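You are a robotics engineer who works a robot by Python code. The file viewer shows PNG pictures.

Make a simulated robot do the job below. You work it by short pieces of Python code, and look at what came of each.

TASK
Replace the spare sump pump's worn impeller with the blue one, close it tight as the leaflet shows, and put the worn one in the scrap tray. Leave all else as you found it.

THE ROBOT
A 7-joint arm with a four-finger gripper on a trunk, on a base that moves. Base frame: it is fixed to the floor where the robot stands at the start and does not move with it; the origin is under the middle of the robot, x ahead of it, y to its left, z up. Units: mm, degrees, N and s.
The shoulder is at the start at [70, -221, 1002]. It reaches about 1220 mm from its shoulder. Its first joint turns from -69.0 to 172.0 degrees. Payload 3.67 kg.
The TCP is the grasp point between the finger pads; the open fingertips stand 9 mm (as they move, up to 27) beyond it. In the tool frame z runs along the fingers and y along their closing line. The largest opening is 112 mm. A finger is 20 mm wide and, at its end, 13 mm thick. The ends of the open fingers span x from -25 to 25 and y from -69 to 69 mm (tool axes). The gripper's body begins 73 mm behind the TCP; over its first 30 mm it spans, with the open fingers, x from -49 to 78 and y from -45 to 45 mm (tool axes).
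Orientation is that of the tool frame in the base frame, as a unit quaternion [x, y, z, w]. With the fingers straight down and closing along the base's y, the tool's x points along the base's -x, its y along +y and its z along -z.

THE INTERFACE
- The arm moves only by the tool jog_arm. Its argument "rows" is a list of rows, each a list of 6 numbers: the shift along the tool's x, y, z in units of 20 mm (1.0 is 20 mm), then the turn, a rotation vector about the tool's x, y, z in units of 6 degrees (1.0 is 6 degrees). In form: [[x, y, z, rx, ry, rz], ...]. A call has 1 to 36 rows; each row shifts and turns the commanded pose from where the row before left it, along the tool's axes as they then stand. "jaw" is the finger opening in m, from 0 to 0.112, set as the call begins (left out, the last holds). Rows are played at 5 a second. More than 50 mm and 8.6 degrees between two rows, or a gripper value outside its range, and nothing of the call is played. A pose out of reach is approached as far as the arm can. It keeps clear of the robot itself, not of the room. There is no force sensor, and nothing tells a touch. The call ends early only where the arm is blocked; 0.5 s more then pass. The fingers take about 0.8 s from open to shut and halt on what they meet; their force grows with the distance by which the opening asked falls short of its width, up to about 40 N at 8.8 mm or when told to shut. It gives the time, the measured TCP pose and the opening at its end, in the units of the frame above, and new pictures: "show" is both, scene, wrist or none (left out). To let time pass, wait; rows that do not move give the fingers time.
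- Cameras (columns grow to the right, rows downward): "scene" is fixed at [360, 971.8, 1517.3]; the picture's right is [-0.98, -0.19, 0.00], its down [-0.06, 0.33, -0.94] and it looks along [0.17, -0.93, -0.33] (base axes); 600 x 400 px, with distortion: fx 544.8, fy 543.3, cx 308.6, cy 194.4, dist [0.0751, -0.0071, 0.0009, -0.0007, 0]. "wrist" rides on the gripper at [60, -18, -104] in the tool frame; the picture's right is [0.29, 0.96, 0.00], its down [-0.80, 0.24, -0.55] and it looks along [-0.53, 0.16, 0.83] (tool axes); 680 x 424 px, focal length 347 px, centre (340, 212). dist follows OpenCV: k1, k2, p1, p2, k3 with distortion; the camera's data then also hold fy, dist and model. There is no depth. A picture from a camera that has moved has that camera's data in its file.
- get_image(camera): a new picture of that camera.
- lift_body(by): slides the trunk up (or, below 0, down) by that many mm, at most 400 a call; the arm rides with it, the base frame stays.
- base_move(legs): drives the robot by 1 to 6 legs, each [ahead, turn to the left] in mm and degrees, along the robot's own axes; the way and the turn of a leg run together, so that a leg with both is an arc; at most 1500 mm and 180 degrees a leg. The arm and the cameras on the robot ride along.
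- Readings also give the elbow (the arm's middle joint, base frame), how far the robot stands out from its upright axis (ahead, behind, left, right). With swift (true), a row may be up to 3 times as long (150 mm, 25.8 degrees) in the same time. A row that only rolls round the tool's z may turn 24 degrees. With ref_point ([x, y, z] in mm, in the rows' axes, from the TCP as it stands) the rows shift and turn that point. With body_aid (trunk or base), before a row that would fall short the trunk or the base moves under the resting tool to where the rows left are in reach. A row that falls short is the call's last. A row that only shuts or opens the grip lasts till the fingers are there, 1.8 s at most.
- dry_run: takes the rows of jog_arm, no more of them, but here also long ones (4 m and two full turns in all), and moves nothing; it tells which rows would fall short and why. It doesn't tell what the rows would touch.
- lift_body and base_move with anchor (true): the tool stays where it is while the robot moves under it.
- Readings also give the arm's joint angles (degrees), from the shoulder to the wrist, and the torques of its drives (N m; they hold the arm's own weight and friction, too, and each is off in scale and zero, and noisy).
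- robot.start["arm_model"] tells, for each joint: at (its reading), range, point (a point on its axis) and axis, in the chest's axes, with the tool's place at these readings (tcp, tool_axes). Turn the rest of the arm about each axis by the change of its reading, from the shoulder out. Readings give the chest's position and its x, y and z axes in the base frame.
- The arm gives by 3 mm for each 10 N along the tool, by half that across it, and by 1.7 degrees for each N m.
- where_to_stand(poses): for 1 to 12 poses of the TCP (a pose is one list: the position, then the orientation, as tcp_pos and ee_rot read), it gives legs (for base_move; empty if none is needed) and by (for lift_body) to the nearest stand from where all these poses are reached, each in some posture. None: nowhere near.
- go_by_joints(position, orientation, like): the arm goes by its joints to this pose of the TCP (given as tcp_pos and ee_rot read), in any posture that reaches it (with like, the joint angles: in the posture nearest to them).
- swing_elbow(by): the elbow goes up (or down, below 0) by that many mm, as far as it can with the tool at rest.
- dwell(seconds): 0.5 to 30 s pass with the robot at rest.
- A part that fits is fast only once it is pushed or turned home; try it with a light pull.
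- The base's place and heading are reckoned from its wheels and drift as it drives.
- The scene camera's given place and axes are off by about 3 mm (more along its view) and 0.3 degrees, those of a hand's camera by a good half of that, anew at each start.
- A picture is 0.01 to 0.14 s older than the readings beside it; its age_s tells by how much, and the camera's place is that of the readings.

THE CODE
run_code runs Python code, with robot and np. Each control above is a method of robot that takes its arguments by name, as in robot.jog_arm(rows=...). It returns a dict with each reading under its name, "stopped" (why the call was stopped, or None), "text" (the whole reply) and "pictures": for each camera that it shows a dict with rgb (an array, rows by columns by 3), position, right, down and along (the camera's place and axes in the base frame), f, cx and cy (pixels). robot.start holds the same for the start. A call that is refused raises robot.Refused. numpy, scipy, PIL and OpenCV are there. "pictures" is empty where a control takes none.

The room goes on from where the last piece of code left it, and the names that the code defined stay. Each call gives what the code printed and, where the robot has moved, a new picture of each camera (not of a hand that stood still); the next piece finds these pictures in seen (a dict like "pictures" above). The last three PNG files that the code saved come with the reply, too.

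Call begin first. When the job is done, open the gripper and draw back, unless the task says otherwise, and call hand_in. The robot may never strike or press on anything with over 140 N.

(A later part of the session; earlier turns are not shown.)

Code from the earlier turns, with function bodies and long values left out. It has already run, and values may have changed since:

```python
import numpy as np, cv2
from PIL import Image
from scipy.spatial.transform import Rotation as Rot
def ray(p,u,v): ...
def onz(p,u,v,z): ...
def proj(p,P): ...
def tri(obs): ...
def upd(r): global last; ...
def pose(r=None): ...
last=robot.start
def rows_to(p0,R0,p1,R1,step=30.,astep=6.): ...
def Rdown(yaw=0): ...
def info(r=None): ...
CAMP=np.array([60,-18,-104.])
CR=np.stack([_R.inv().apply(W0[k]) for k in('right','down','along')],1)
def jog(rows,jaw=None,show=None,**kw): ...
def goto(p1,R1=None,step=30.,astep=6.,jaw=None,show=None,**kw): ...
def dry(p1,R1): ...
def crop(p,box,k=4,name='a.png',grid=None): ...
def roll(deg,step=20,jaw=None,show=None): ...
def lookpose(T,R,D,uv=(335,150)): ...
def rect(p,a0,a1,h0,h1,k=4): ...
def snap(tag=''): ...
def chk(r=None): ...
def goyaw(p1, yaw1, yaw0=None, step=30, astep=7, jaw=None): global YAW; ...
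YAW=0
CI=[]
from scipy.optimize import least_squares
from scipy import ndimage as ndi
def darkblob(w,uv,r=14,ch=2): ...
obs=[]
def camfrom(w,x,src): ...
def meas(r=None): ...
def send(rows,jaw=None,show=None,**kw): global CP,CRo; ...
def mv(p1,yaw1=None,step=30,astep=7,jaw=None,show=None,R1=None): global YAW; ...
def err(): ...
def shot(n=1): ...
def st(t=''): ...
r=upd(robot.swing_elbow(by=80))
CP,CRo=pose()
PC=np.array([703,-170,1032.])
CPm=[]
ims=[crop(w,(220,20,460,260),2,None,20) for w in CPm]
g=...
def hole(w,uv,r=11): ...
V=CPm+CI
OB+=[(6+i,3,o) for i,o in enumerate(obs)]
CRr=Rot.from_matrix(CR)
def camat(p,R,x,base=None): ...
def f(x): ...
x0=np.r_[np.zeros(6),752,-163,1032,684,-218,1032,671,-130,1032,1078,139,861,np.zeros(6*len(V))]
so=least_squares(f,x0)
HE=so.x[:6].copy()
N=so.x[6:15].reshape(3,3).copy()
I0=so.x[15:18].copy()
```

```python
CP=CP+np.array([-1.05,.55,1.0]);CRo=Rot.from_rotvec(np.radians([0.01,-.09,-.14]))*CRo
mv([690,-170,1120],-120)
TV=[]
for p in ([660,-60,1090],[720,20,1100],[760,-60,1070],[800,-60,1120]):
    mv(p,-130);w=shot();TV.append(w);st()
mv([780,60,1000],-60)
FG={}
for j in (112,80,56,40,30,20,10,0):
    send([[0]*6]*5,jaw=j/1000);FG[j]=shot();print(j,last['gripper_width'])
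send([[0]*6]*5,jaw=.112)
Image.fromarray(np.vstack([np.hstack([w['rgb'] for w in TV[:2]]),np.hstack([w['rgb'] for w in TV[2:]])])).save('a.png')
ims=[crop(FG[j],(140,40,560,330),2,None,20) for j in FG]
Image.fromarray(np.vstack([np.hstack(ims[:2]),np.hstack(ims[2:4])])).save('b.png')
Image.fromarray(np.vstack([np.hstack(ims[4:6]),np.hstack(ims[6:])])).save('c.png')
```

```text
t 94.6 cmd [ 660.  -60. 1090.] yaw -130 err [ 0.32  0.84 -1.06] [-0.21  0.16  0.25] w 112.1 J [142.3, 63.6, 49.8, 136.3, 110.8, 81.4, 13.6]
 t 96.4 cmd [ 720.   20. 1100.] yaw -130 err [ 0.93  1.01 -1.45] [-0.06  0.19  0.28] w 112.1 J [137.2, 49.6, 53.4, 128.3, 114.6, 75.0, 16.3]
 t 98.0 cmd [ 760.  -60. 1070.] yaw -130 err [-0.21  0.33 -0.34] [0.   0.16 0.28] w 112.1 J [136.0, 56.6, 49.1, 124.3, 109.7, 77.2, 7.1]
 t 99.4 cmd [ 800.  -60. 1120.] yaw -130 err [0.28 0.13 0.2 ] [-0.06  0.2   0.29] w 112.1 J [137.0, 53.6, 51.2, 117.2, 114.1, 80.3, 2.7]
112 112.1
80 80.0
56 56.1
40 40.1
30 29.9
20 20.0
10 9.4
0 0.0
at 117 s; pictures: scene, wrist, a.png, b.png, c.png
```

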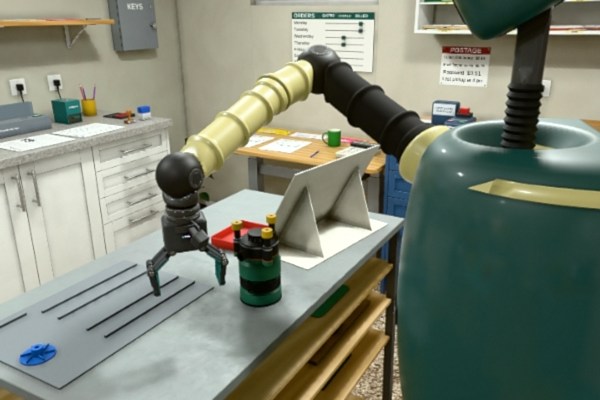

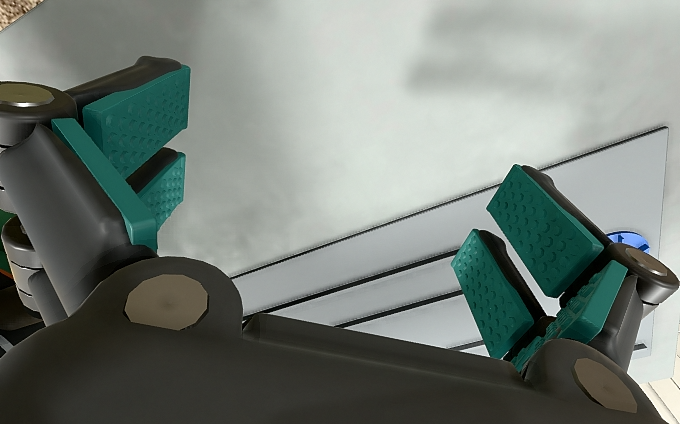

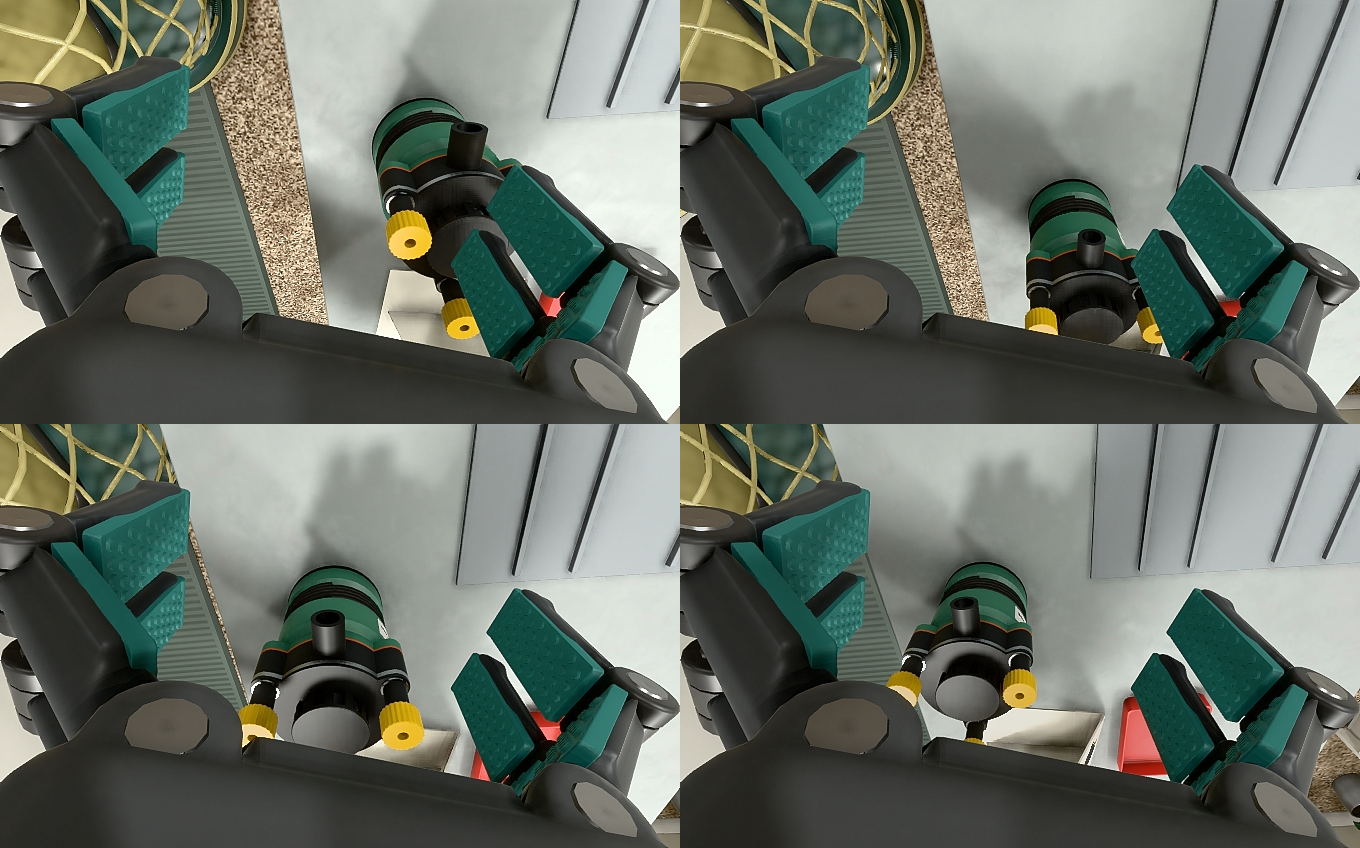

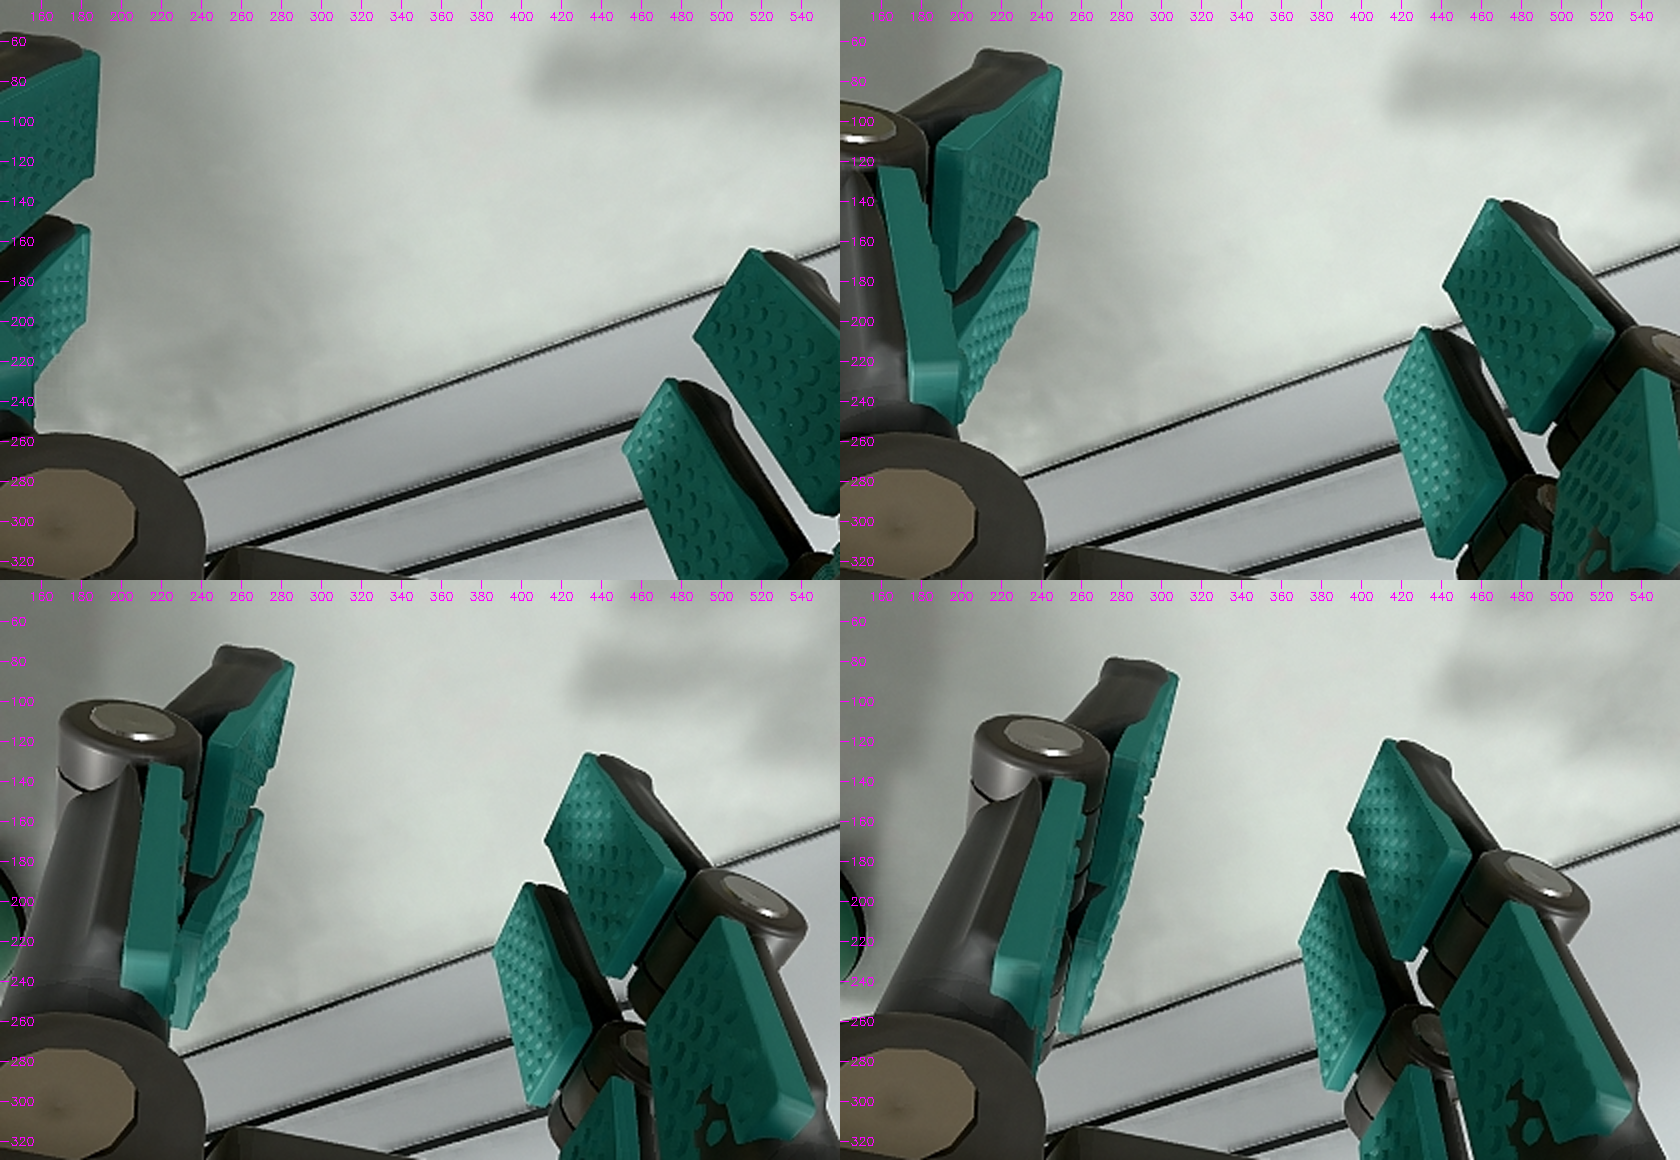

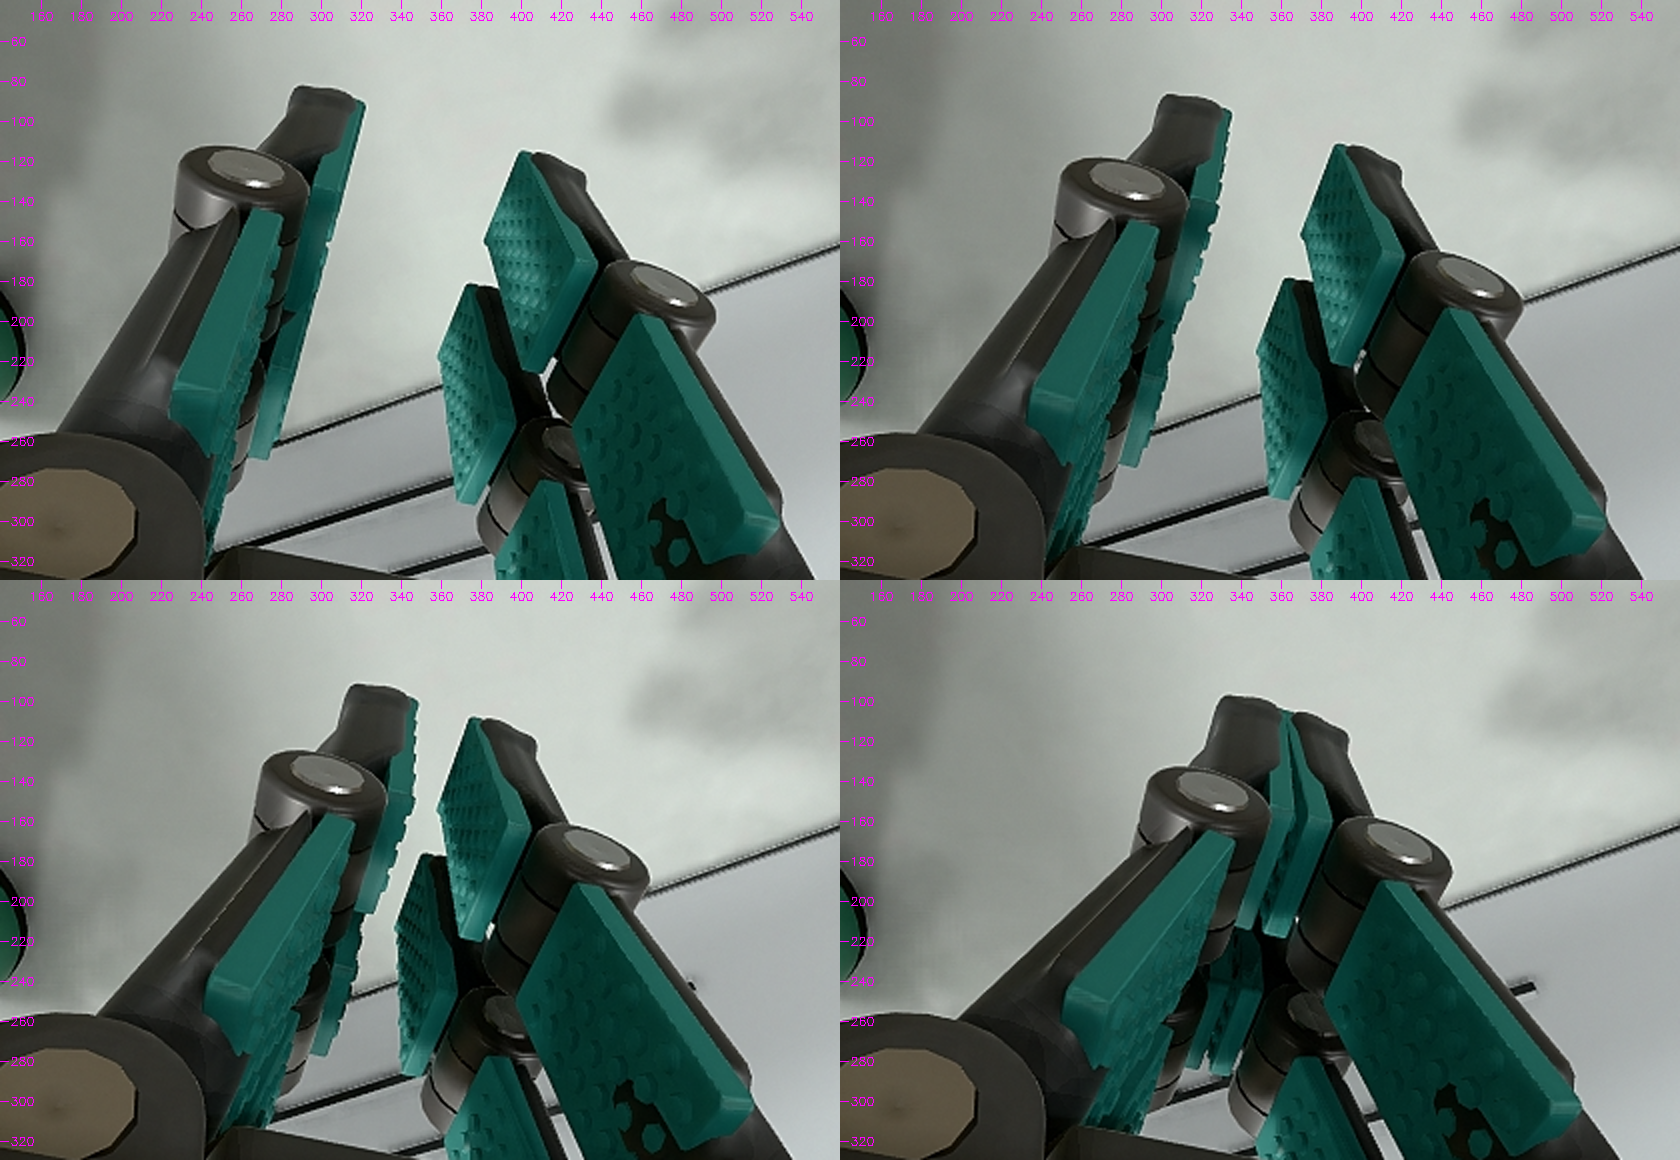

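```python
g2={0:{2:(409,243),1:(463,327)},2:{0:(402,311.5)},3:{0:(340.5,271)}}
V=CPm+CI+TV
OB=[o for o in OB if o[0]<14]
for i,dct in g2.items():
    for j,uv in dct.items():
        c,d=hole(TV[i],uv,7);print(i,j,c,d,proj(camat(TV[i]['mp'],TV[i]['mR'],HE),N[j]));OB.append((14+i,j,c))
x0=np.r_[HE,N.ravel(),I0,np.zeros(6*len(V))]
so=least_squares(f,x0);print(so.x[:6],so.x[6:18].reshape(4,3),so.cost*2,len(so.fun)-len(x0))
print(np.sqrt(np.diag(np.linalg.inv(so.jac.T@so.jac)))[:18])
HE=so.x[:6].copy();N=so.x[6:15].reshape(3,3).copy();I0=so.x[15:18].copy()
print(N.mean(0),np.linalg.norm(N-N.mean(0),axis=1))
for w,d in zip(V,so.x[18:].reshape(-1,6)):
    w['tp']=w['mp']+d[:3];w['tR']=Rot.from_rotvec(np.radians(d[3:]))*w['mR'];w.update(camat(w['tp'],w['tR'],HE))
TC=camat(np.zeros(3),Rot.identity(),HE)
tips={112:[(515,163.5),(485.5,207),(474,228),(450,263.5),(189,66)],80:[(464,138.5),(440,182),(430,202),(411,238),(250,72)],56:[(433,125),(411,169),(402,190),(386,226),(286,80)],40:[(412,118.5),(393,163),(384,184),(368,221),(308.5,87)],30:[(400,115),(381,160),(373,181),(358,218),(322,91)],20:[(388,111),(370,157),(362,178),(347,215),(335,94.5)],10:[(375,107.5),(358,154),(351,176),(337,213),(348,99)]}
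for j,L in tips.items():
    out=[]
    for (u,v),sg in zip(L,(1,1,1,1,-1)):
        o,d=ray(TC,u,v);out.append(o+d*(sg*j/2-o[1])/d[1])
    print(j,*out[:4])
    o,d=ray(TC,*L[0]);o2,d2=ray(TC,*L[4]);print('   ',o+d*(25-o[0])/d[0],o2+d2*(25-o2[0])/d2[0])
```

```text
0 2 [409.84 242.88] 10.267974866403685 [408.56 242.47]
0 1 [464.12 327.64] 7.817640190446718 [463.03 327.03]
2 0 [402.69 311.75] 9.357915711614096 [402.2  311.17]
3 0 [339.26 271.6 ] 7.7904483160925615 [339.09 270.36]
[-0.86 -0.9  -0.06 -0.09 -0.11 -0.02] [[ 753.7  -165.36 1037.36]
 [ 684.48 -220.42 1037.5 ]
 [ 671.41 -132.94 1037.42]
 [1078.59  138.69  864.43]] 29.17603220195254 48
[0.42 0.39 1.99 0.1  0.11 0.13 0.23 0.2  2.08 0.25 0.27 2.09 0.19 0.2  2.08 0.17 0.17 2.21]
[ 703.2  -172.91 1037.43] [51.07 51.06 51.07]
112 [25.4  56.    7.48] [ 5.62 56.    8.41] [-4.08 56.    7.35] [-24.56  56.     8.14]
    [25.   56.88  8.79] [ 25.   -56.88   9.03]
80 [25.3  40.   19.52] [ 5.38 40.   20.42] [-4.41 40.   20.01] [-24.57  40.    20.09]
    [25.   40.52 20.62] [ 25.   -41.08  22.53]
56 [25.73 28.   23.32] [ 5.51 28.   25.04] [-4.5  28.   24.29] [-23.78  28.    23.54]
    [25.   29.03 26.11] [ 25.   -28.89  26.25]
40 [25.23 20.   25.36] [ 5.72 20.   25.51] [-4.64 20.   25.63] [-25.16  20.    26.09]
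    [25.   20.26 26.23] [ 25.   -20.52  26.09]
30 [25.28 15.   24.92] [ 5.26 15.   26.25] [-4.6 15.  25.6] [-24.72  15.    25.82]
    [25.   15.28 26.01] [ 25.   -15.44  26.25]
20 [25.54 10.   24.41] [ 5.63 10.   25.26] [-4.44 10.   25.3 ] [-25.46  10.    27.17]
    [25.   10.46 26.46] [ 25.   -10.48  26.88]
10 [25.24  5.   24.91] [ 5.3   5.   25.69] [-4.15  5.   23.85] [-24.67   5.    25.54]
    [25.    5.17 25.83] [25.   -5.44 26.17]
at 117 s; pictures: none, as the robot has not moved
```

```python
PC=N.mean(0)
def circ(c,r,z=None,n=72):
    a=np.linspace(0,2*np.pi,n,endpoint=False)
    return np.stack([c[0]+r*np.cos(a),c[1]+r*np.sin(a),np.full(n,c[2] if z is None else z)],1)
def over(w,box,k,items,name='a.png',gam=1.0,grid=20):
    im=crop(w,box,k,None,grid)
    if gam!=1: im=(255*(im/255.)**gam).astype(np.uint8)
    im=np.ascontiguousarray(im)
    cols=[(255,0,0),(0,255,0),(0,255,255),(255,0,255),(255,128,0),(60,60,255)]
    for i,P in enumerate(items):
        for u,v in np.atleast_2d(proj(w,P)):
            cv2.circle(im,(int(round(((u-box[0]+.5)*k-.5)*16)),int(round(((v-box[1]+.5)*k-.5)*16))),16,cols[i%6],-1,cv2.LINE_AA,4)
    if name:Image.fromarray(im).save(name)
    return im
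over(TV[2],(230,170,440,340),7,[circ(N[0],13),circ(N[0],13,1037.4-14),circ(N[0],9,1037.4-34),circ(PC,24,1019),circ(PC,43,1002)],'a.png',.6)
over(TV[0],(360,110,520,280),7,[circ(N[2],13),circ(N[2],13,1037.4-14),circ(N[2],9,1037.4-34),circ(PC,24,1019),circ(PC,43,1002)],'b.png',.6)
over(CPm[1],(220,30,460,260),6,[circ(N[2],13),circ(N[0],13),circ(N[0],9,1037.4-34),circ(PC,24,1019),circ(PC,43,1002)],'c.png',.6);
```

```text
at 117 s; pictures: a.png, b.png, c.png
```

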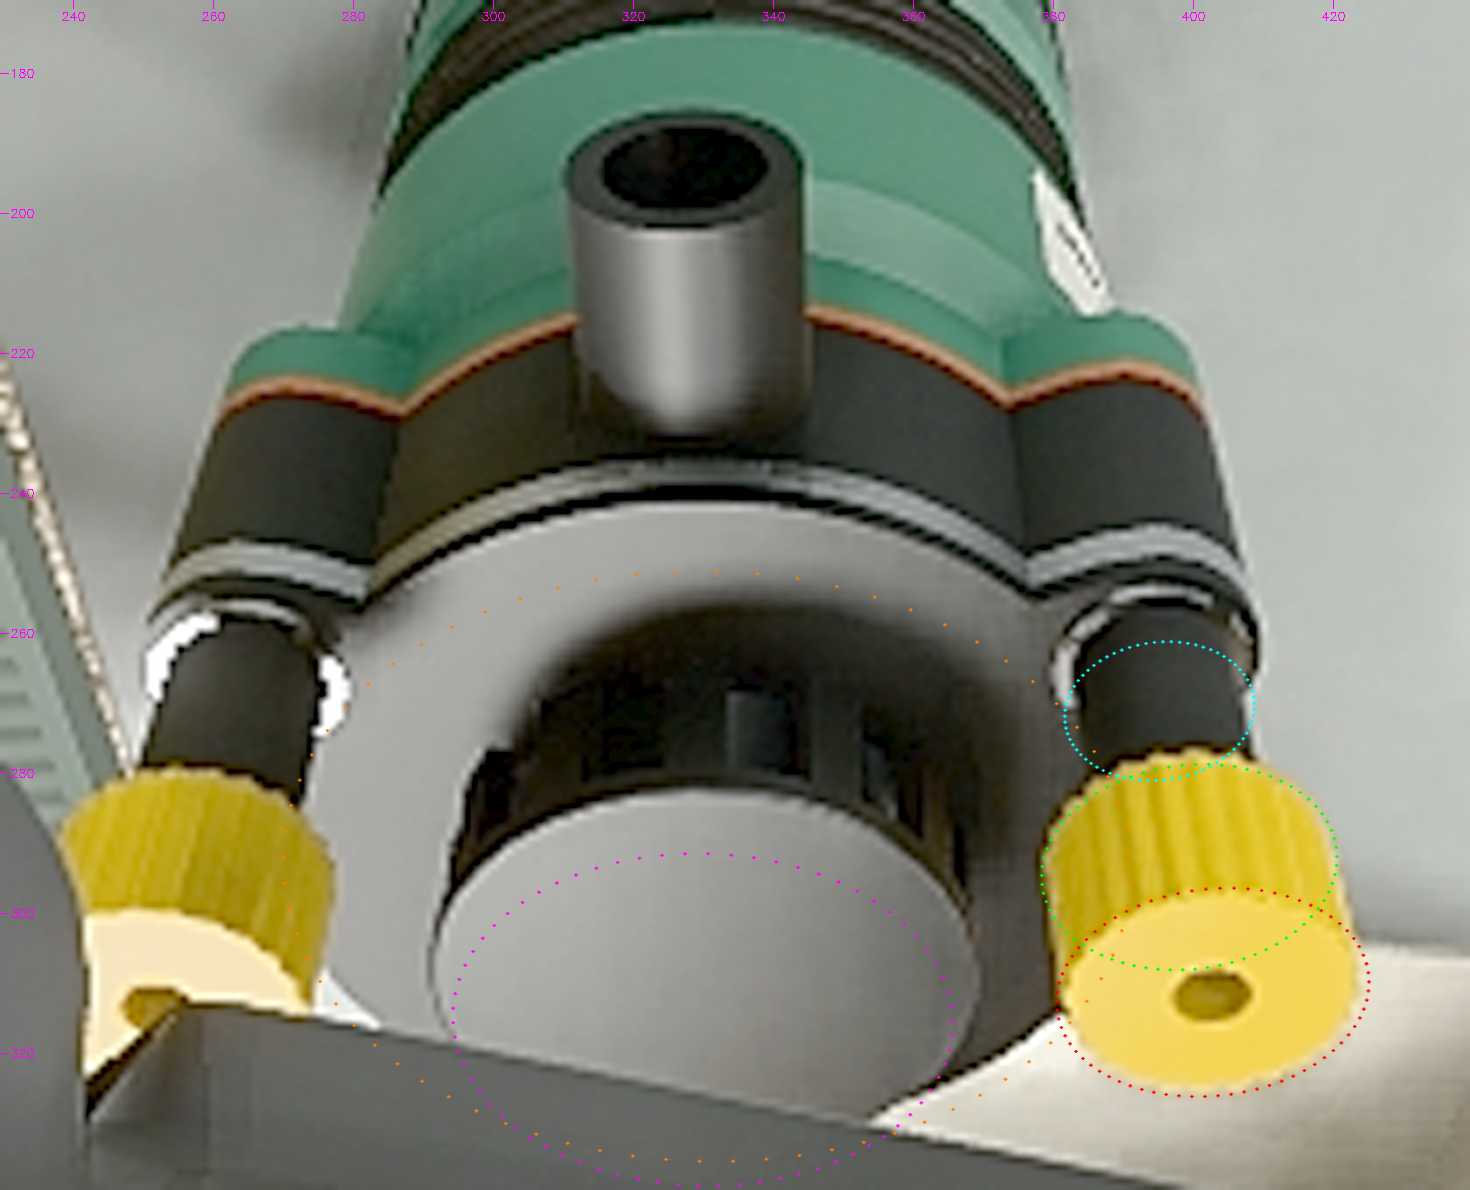

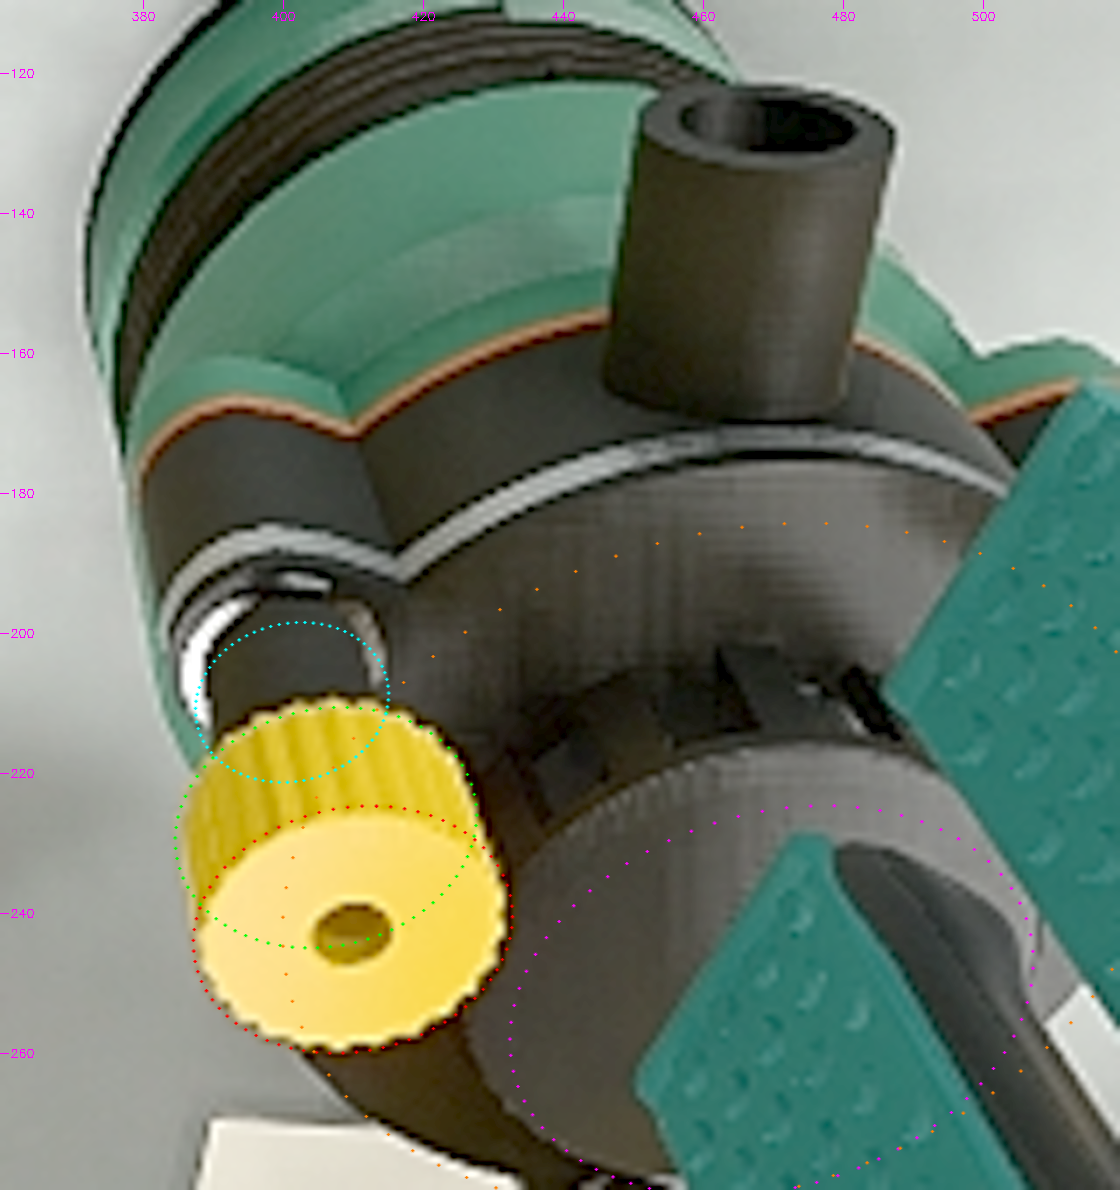

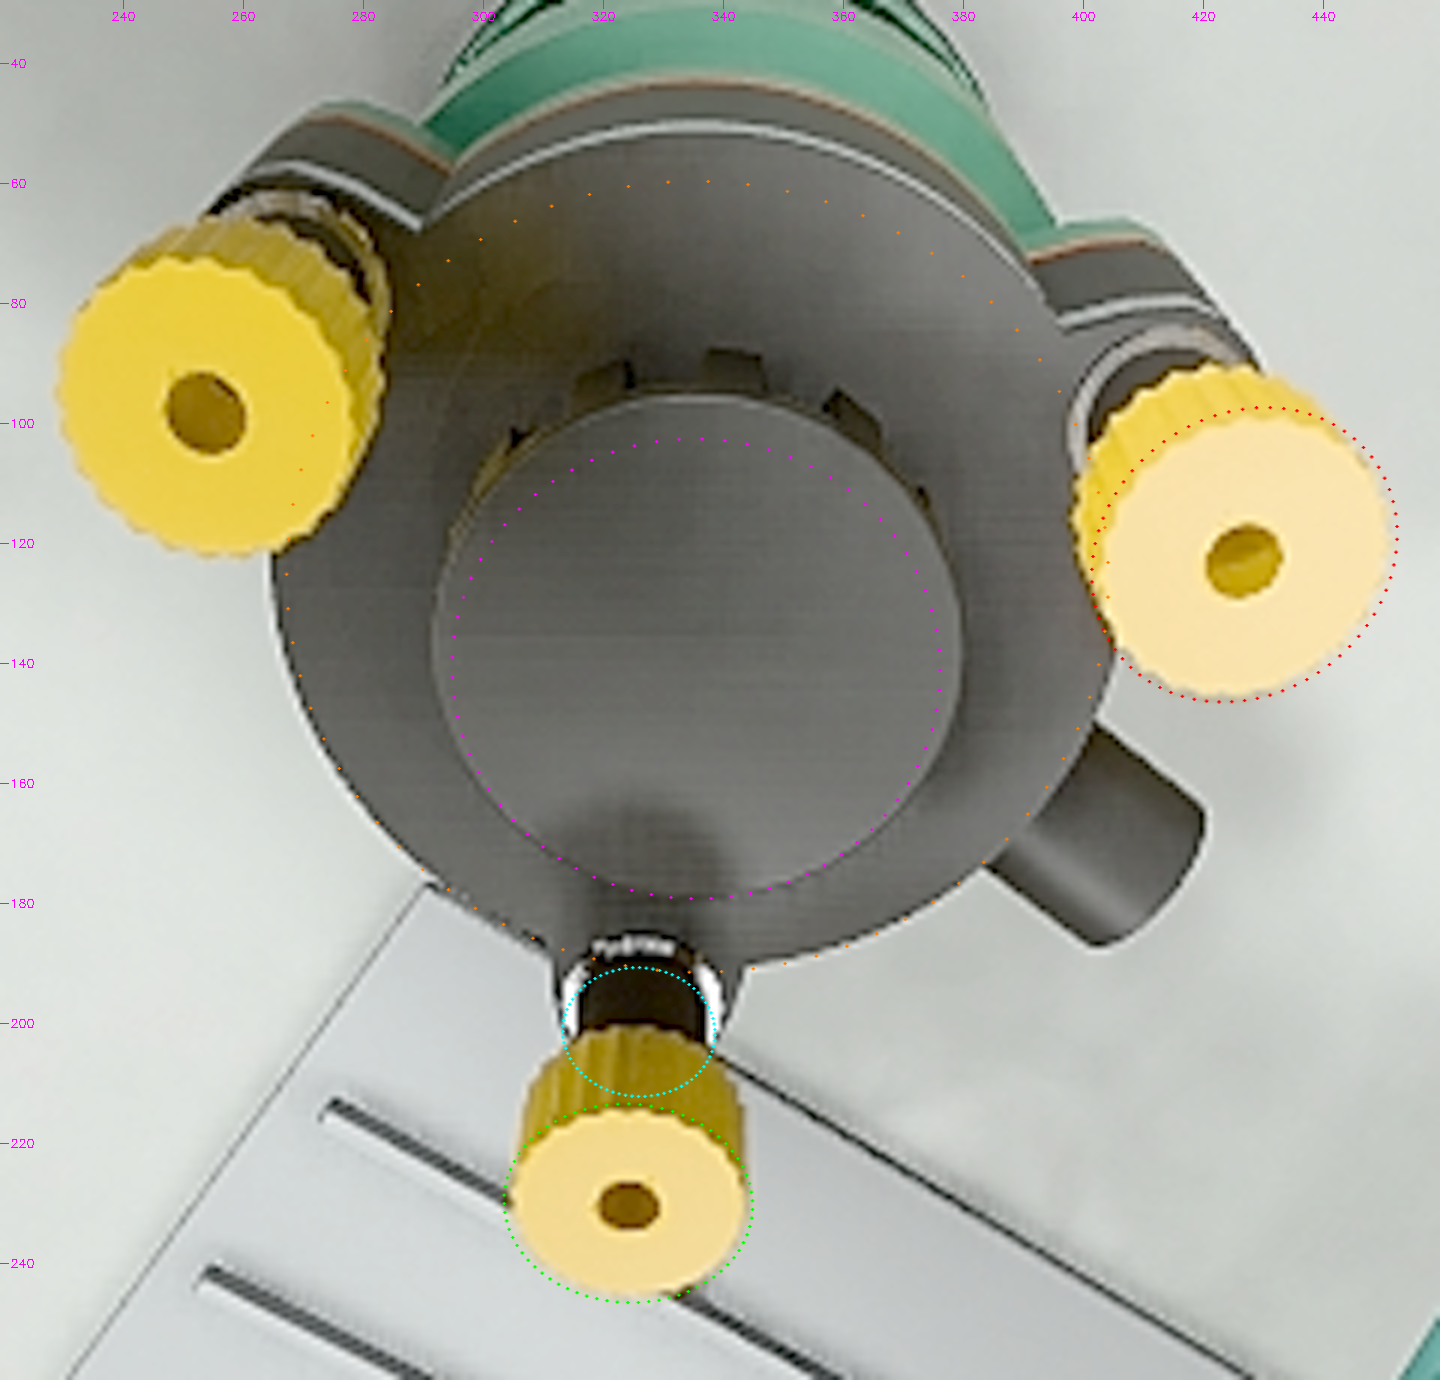

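```python
def fitc(obs,c,r,z,free='rz'):
    # obs: list of (w,[(u,v)...]); residual = radial miss in plane z
    x0=dict(x=c[0],y=c[1],r=r,z=z)
    def ff(x):
        d=dict(x0,**dict(zip(free,x)))
        return [np.linalg.norm(onz(w,u,v,d['z'])[:2]-[d['x'],d['y']])-d['r'] for w,L in obs for u,v in L]
    so=least_squares(ff,[x0[k] for k in free]);return dict(x0,**dict(zip(free,so.x.round(2)))),round(float(np.sqrt(np.mean(so.fun**2))),2)
def px(L,box,k): return [(box[0]+(u+.5)/k-.5,box[1]+(v+.5)/k-.5) for u,v in L]
A_=lambda L:(TV[2],px(L,(230,170),7));B_=lambda L:(TV[0],px(L,(360,110),7));C_=lambda L:(CPm[1],px(L,(220,30),6))
print('strainer',fitc([A_([(700,788),(432,970),(981,970),(520,850),(900,850)]),C_([(700,394),(432,640),(962,640),(700,890)]),B_([(820,743),(466,990),(650,1172)])],PC,26,1014))
print('cover top',fitc([A_([(700,500),(450,560),(950,560)]),C_([(700,134),(270,570),(400,860),(900,920),(1050,795)])],PC,45,997))
print('plate bottom',fitc([A_([(700,457),(450,515),(950,510)])],PC,45,997,'z'))
print('gasket',fitc([A_([(500,345),(900,330)])],PC,45,970,'z'))
print('washer',fitc([A_([(1053,675),(1258,650),(1155,590)]),C_([(562,1005),(725,1003)])],N[0],10,998))
print('head bottom',fitc([A_([(1190,750),(1043,860),(1100,770)]),C_([(640,1025),(540,1075)])],N[0],12.5,1021,'z'))
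print('stem',fitc([A_([(1080,665),(1240,660),(1160,607)])],N[0],7.5,998))
print('head top',fitc([A_([(1062,1010),(1360,980),(1200,1088),(1220,895)])],N[0],12.5,1037.4,'r'))
def fix(w):
    if 'tp' not in w: w['tp'],w['tR']=w['mp'],w['mR']
    w.update(camat(w['tp'],w['tR'],HE));return w
print('mat corner',tri([(TV[0],548,118),(TV[1],498,193.5),(TV[2],456.5,161),(TV[3],410.5,154),(CPm[1],291,177)]))
over(CI[0],(260,50,420,200),7,[circ(I0,10.5),circ(I0,4.3),circ(I0,32,I0[2]-16)],'a.png');
over(TV[2],(440,0,680,180),6,[],'b.png');
```

```text
strainer ({'x': np.float64(703.1978258710283), 'y': np.float64(-172.9063818918631), 'r': np.float64(26.53), 'z': np.float64(1013.61)}, 0.5)
cover top ({'x': np.float64(703.1978258710283), 'y': np.float64(-172.9063818918631), 'r': np.float64(46.16), 'z': np.float64(996.19)}, 0.35)
plate bottom ({'x': np.float64(703.1978258710283), 'y': np.float64(-172.9063818918631), 'r': 45, 'z': np.float64(987.18)}, 0.2)
gasket ({'x': np.float64(703.1978258710283), 'y': np.float64(-172.9063818918631), 'r': 45, 'z': np.float64(959.29)}, 0.29)
washer ({'x': np.float64(753.7033308424622), 'y': np.float64(-165.35982667862768), 'r': np.float64(9.92), 'z': np.float64(997.19)}, 0.4)
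head bottom ({'x': np.float64(753.7033308424622), 'y': np.float64(-165.35982667862768), 'r': 12.5, 'z': np.float64(1021.14)}, 0.48)
stem ({'x': np.float64(753.7033308424622), 'y': np.float64(-165.35982667862768), 'r': np.float64(8.02), 'z': np.float64(997.87)}, 0.67)
head top ({'x': np.float64(753.7033308424622), 'y': np.float64(-165.35982667862768), 'r': np.float64(12.23), 'z': 1037.4}, 0.25)
mat corner (array([ 833.61, -193.73,  842.24]), [0.96, 2.08, 0.88, 0.51, 1.95])
at 117 s; pictures: a.png, b.png
```

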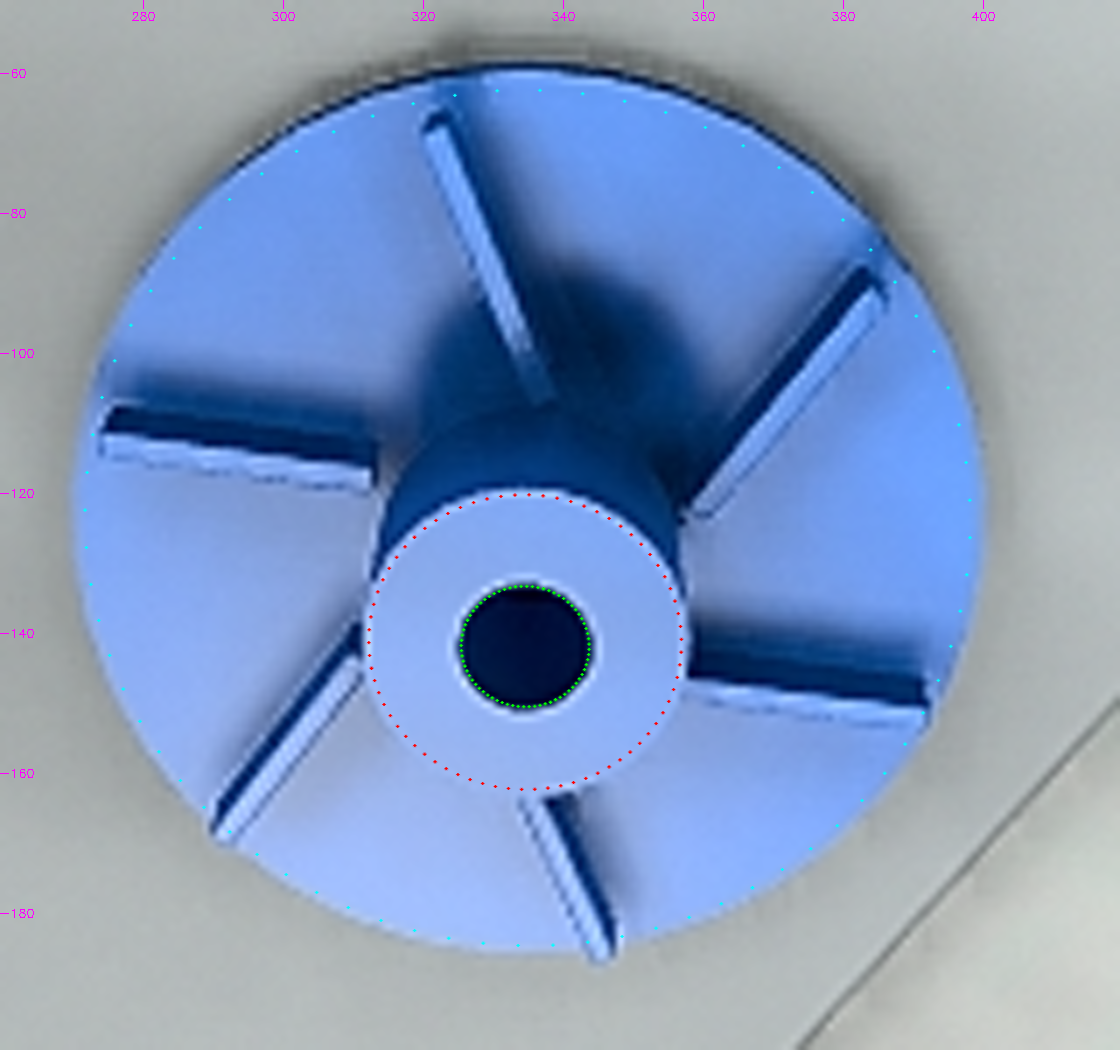

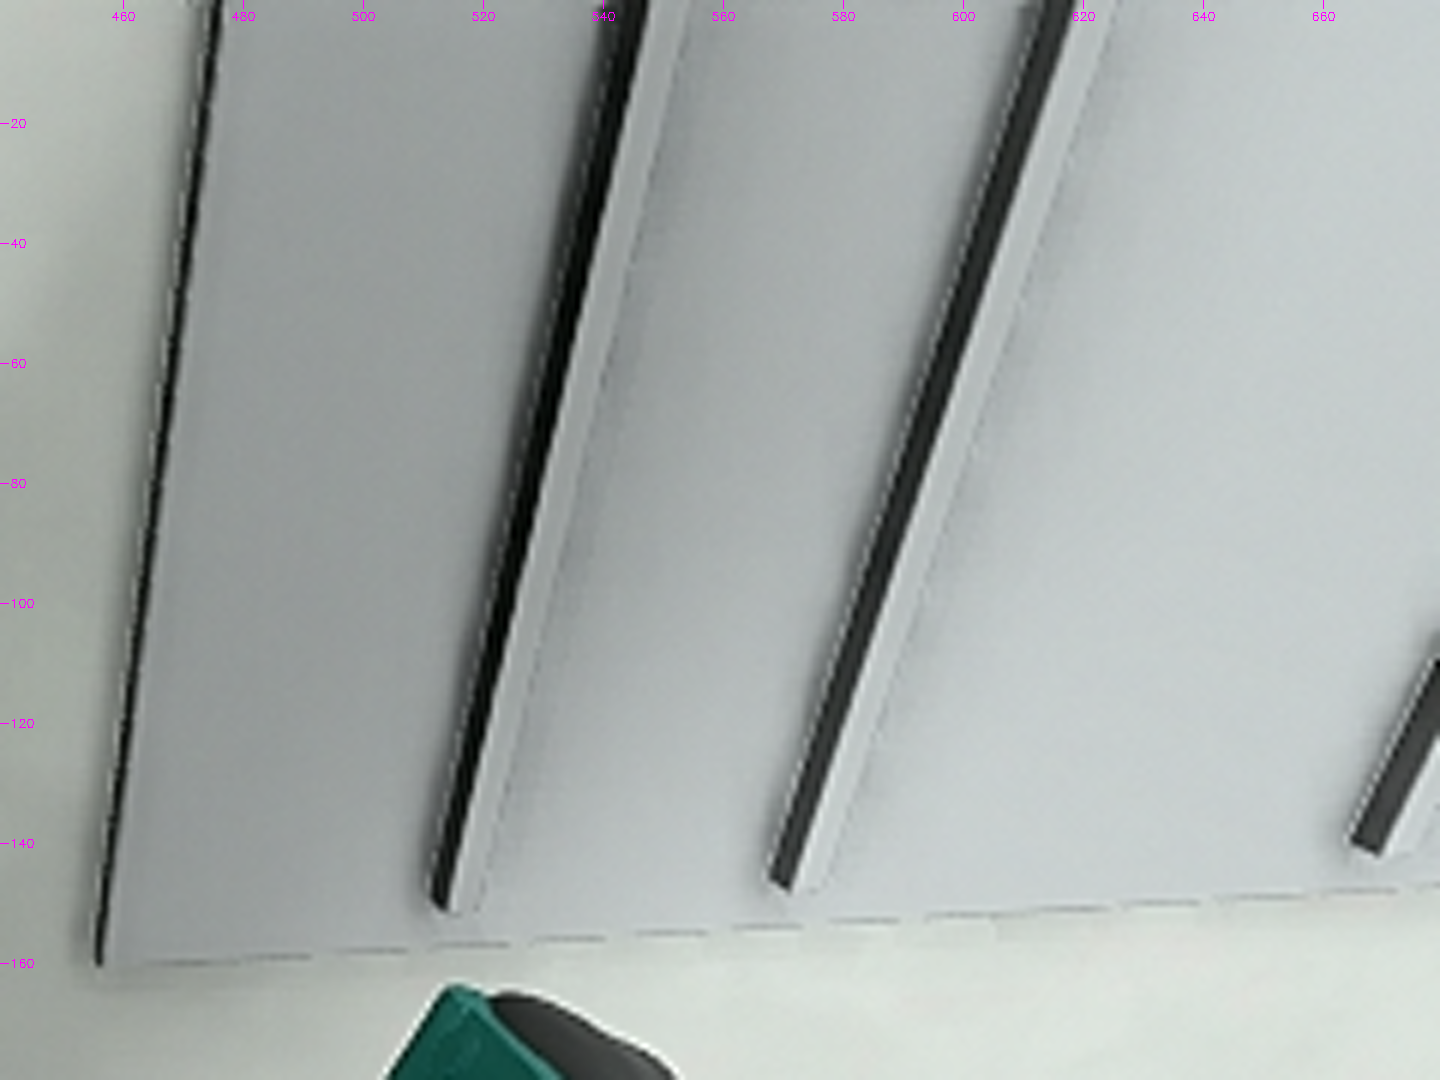

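```python
def look(n=1):
    return fix(shot(n))
def intool(uv,z):
    return onz(TC,uv[0],uv[1],z)
mv([780,40,1100],-100);mv(N[2]+[0,0,70],-285,jaw=.042);w=look();st()
mv(N[2]+[0,0,35],-285,step=15);w=look();st()
c,d=hole(w,proj(w,N[2]));print(c,d,onz(w,*c,N[2][2]),N[2])
mv(N[2]+[0,0,8],-285,step=8);w=look();st()
c,d=hole(w,proj(w,N[2]),14);print(c,d,onz(w,*c,N[2][2]),intool(c,8))
over(w,(220,60,480,280),5,[circ(N[2],12.3),circ(N[2],3.2)],'a.png');
```

```text
 t 125.3 cmd [ 671.41 -132.94 1107.42] yaw -285 err [ 0.61 -0.71 -0.01] [-0.1   0.17 -0.01] w 42.0 J [157.4, 67.9, 34.6, 132.6, 111.9, 83.9, 157.7]
 t 126.5 cmd [ 671.41 -132.94 1072.42] yaw -285 err [0.01 0.11 0.81] [-0.09  0.14  0.04] w 42.0 J [154.5, 68.6, 33.5, 133.9, 108.3, 81.5, 158.8]
[338.41 151.29] 17.87589880155385 [ 673.   -133.19 1037.42] [ 671.41 -132.94 1037.42]
 t 128.1 cmd [ 671.41 -132.94 1045.42] yaw -285 err [-0.13 -0.42 -0.58] [-0.08  0.21  0.05] w 42.0 J [152.5, 68.8, 31.9, 134.6, 105.5, 79.1, 159.3]
[337.05 184.07] 23.15469610314284 [ 673.32 -133.23 1037.42] [-0.98 -1.87  8.  ]
at 128 s; pictures: scene, wrist, a.png
```

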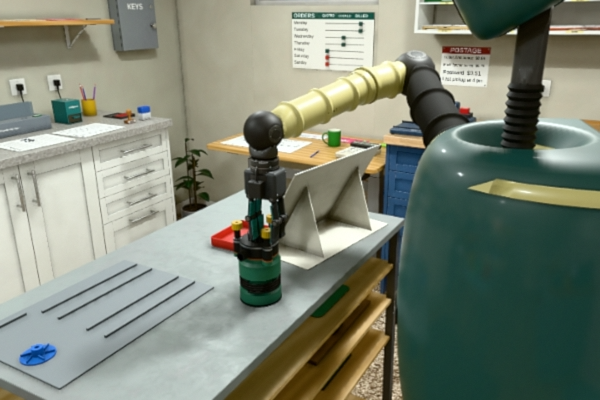

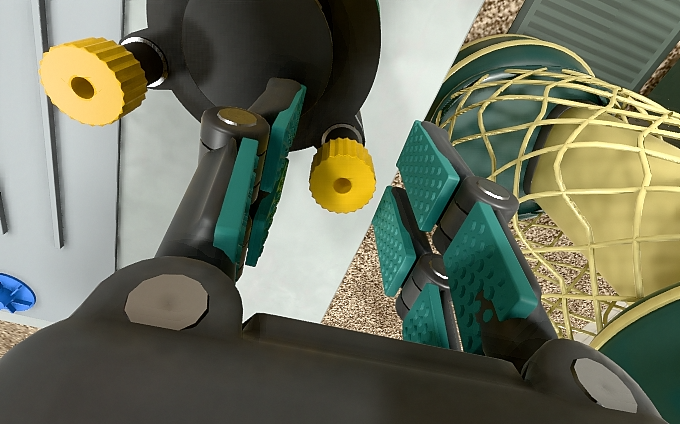

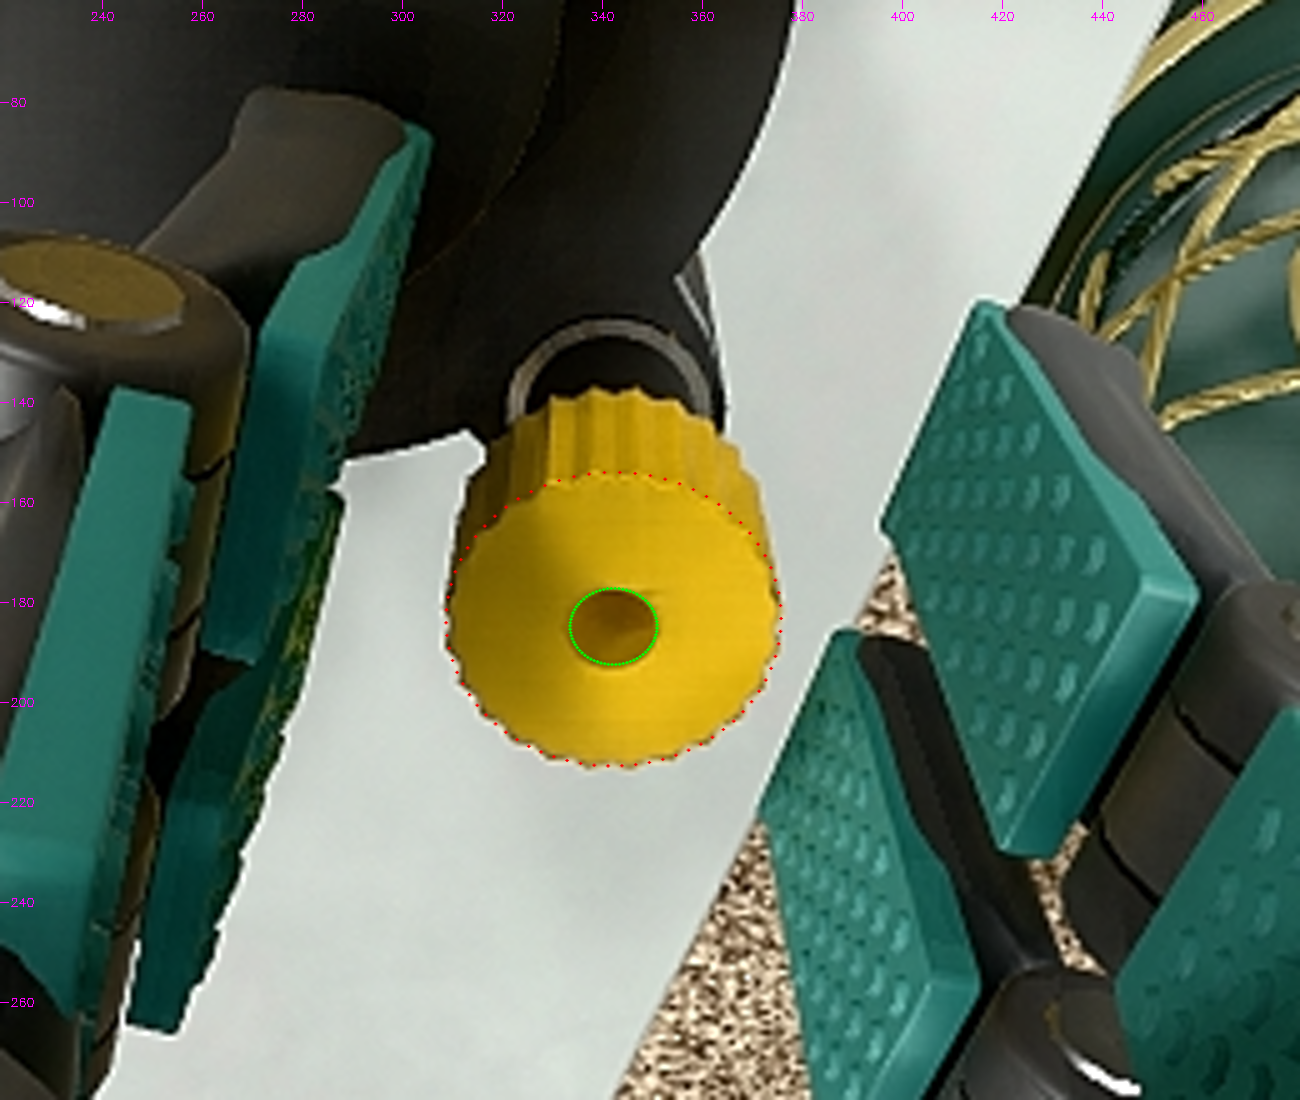

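```python
def grip(j,n=1):
    return send([[0]*6]*n,jaw=j/1000)
def pumpitems(N=None,PCc=None):
    N=globals()['N'] if N is None else N
    c=N.mean(0)
    return [circ(N[0],12.3),circ(N[1],12.3),circ(N[2],12.3),circ(c,26.5,1013.6),circ(c,46.2,996)]
grip(22);w0=look(2);st('g22');print(last['joint torques'])
grip(10);w1=look(2);st('g10');print(last['joint torques'])
ws=[w1]
for i in range(3):
    mv(CP+[0,0,.05],YAW+12,astep=3);w=look();ws.append(w);st();print(last['joint torques'])
ims=[over(w,(20,0,480,280),2,pumpitems(),None,.8) for w in ws]
Image.fromarray(np.vstack([np.hstack(ims[:2]),np.hstack(ims[2:4])])).save('a.png')
```

```text
g22 t 129.7 cmd [ 671.41 -132.94 1045.42] yaw -285 err [ 0.58 -0.11 -0.81] [-0.03 -0.05  0.13] w 22.6 J [152.6, 68.8, 31.9, 134.7, 105.3, 79.0, 159.5]
[20.85, -33.98, 9.21, -0.55, 0.6, 0.67, 0.04]
g10 t 130.8 cmd [ 671.41 -132.94 1045.42] yaw -285 err [ 0.59 -0.2  -0.9 ] [-0.03 -0.19  0.15] w 22.6 J [152.6, 68.9, 31.9, 134.8, 105.2, 78.9, 159.5]
[19.61, -35.27, 9.98, -0.2, 0.54, 0.47, 0.02]
 t 132.5 cmd [ 671.41 -132.94 1045.47] yaw -273 err [ 0.63 -0.07 -0.38] [-0.05 -0.04  0.17] w 22.6 J [152.1, 69.1, 32.5, 134.8, 105.1, 79.3, 147.5]
[20.72, -35.96, 10.01, -1.77, 0.67, 0.83, 0.13]
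 t 134.0 cmd [ 671.41 -132.94 1045.52] yaw -261 err [ 0.11 -0.38 -0.76] [-0.06 -0.06 -0.15] w 22.6 J [151.7, 69.3, 33.0, 134.8, 105.0, 79.6, 135.9]
[21.39, -34.33, 10.27, -2.01, 0.44, 1.18, 0.01]
 t 135.5 cmd [ 671.41 -132.94 1045.57] yaw -249 err [ 1.   -0.07 -0.77] [-0.19  0.02 -0.01] w 22.6 J [151.2, 69.5, 33.6, 134.8, 104.9, 79.9, 123.9]
[22.19, -35.05, 10.75, -1.5, 0.64, 1.12, -0.12]
at 136 s; pictures: scene, wrist, a.png
```

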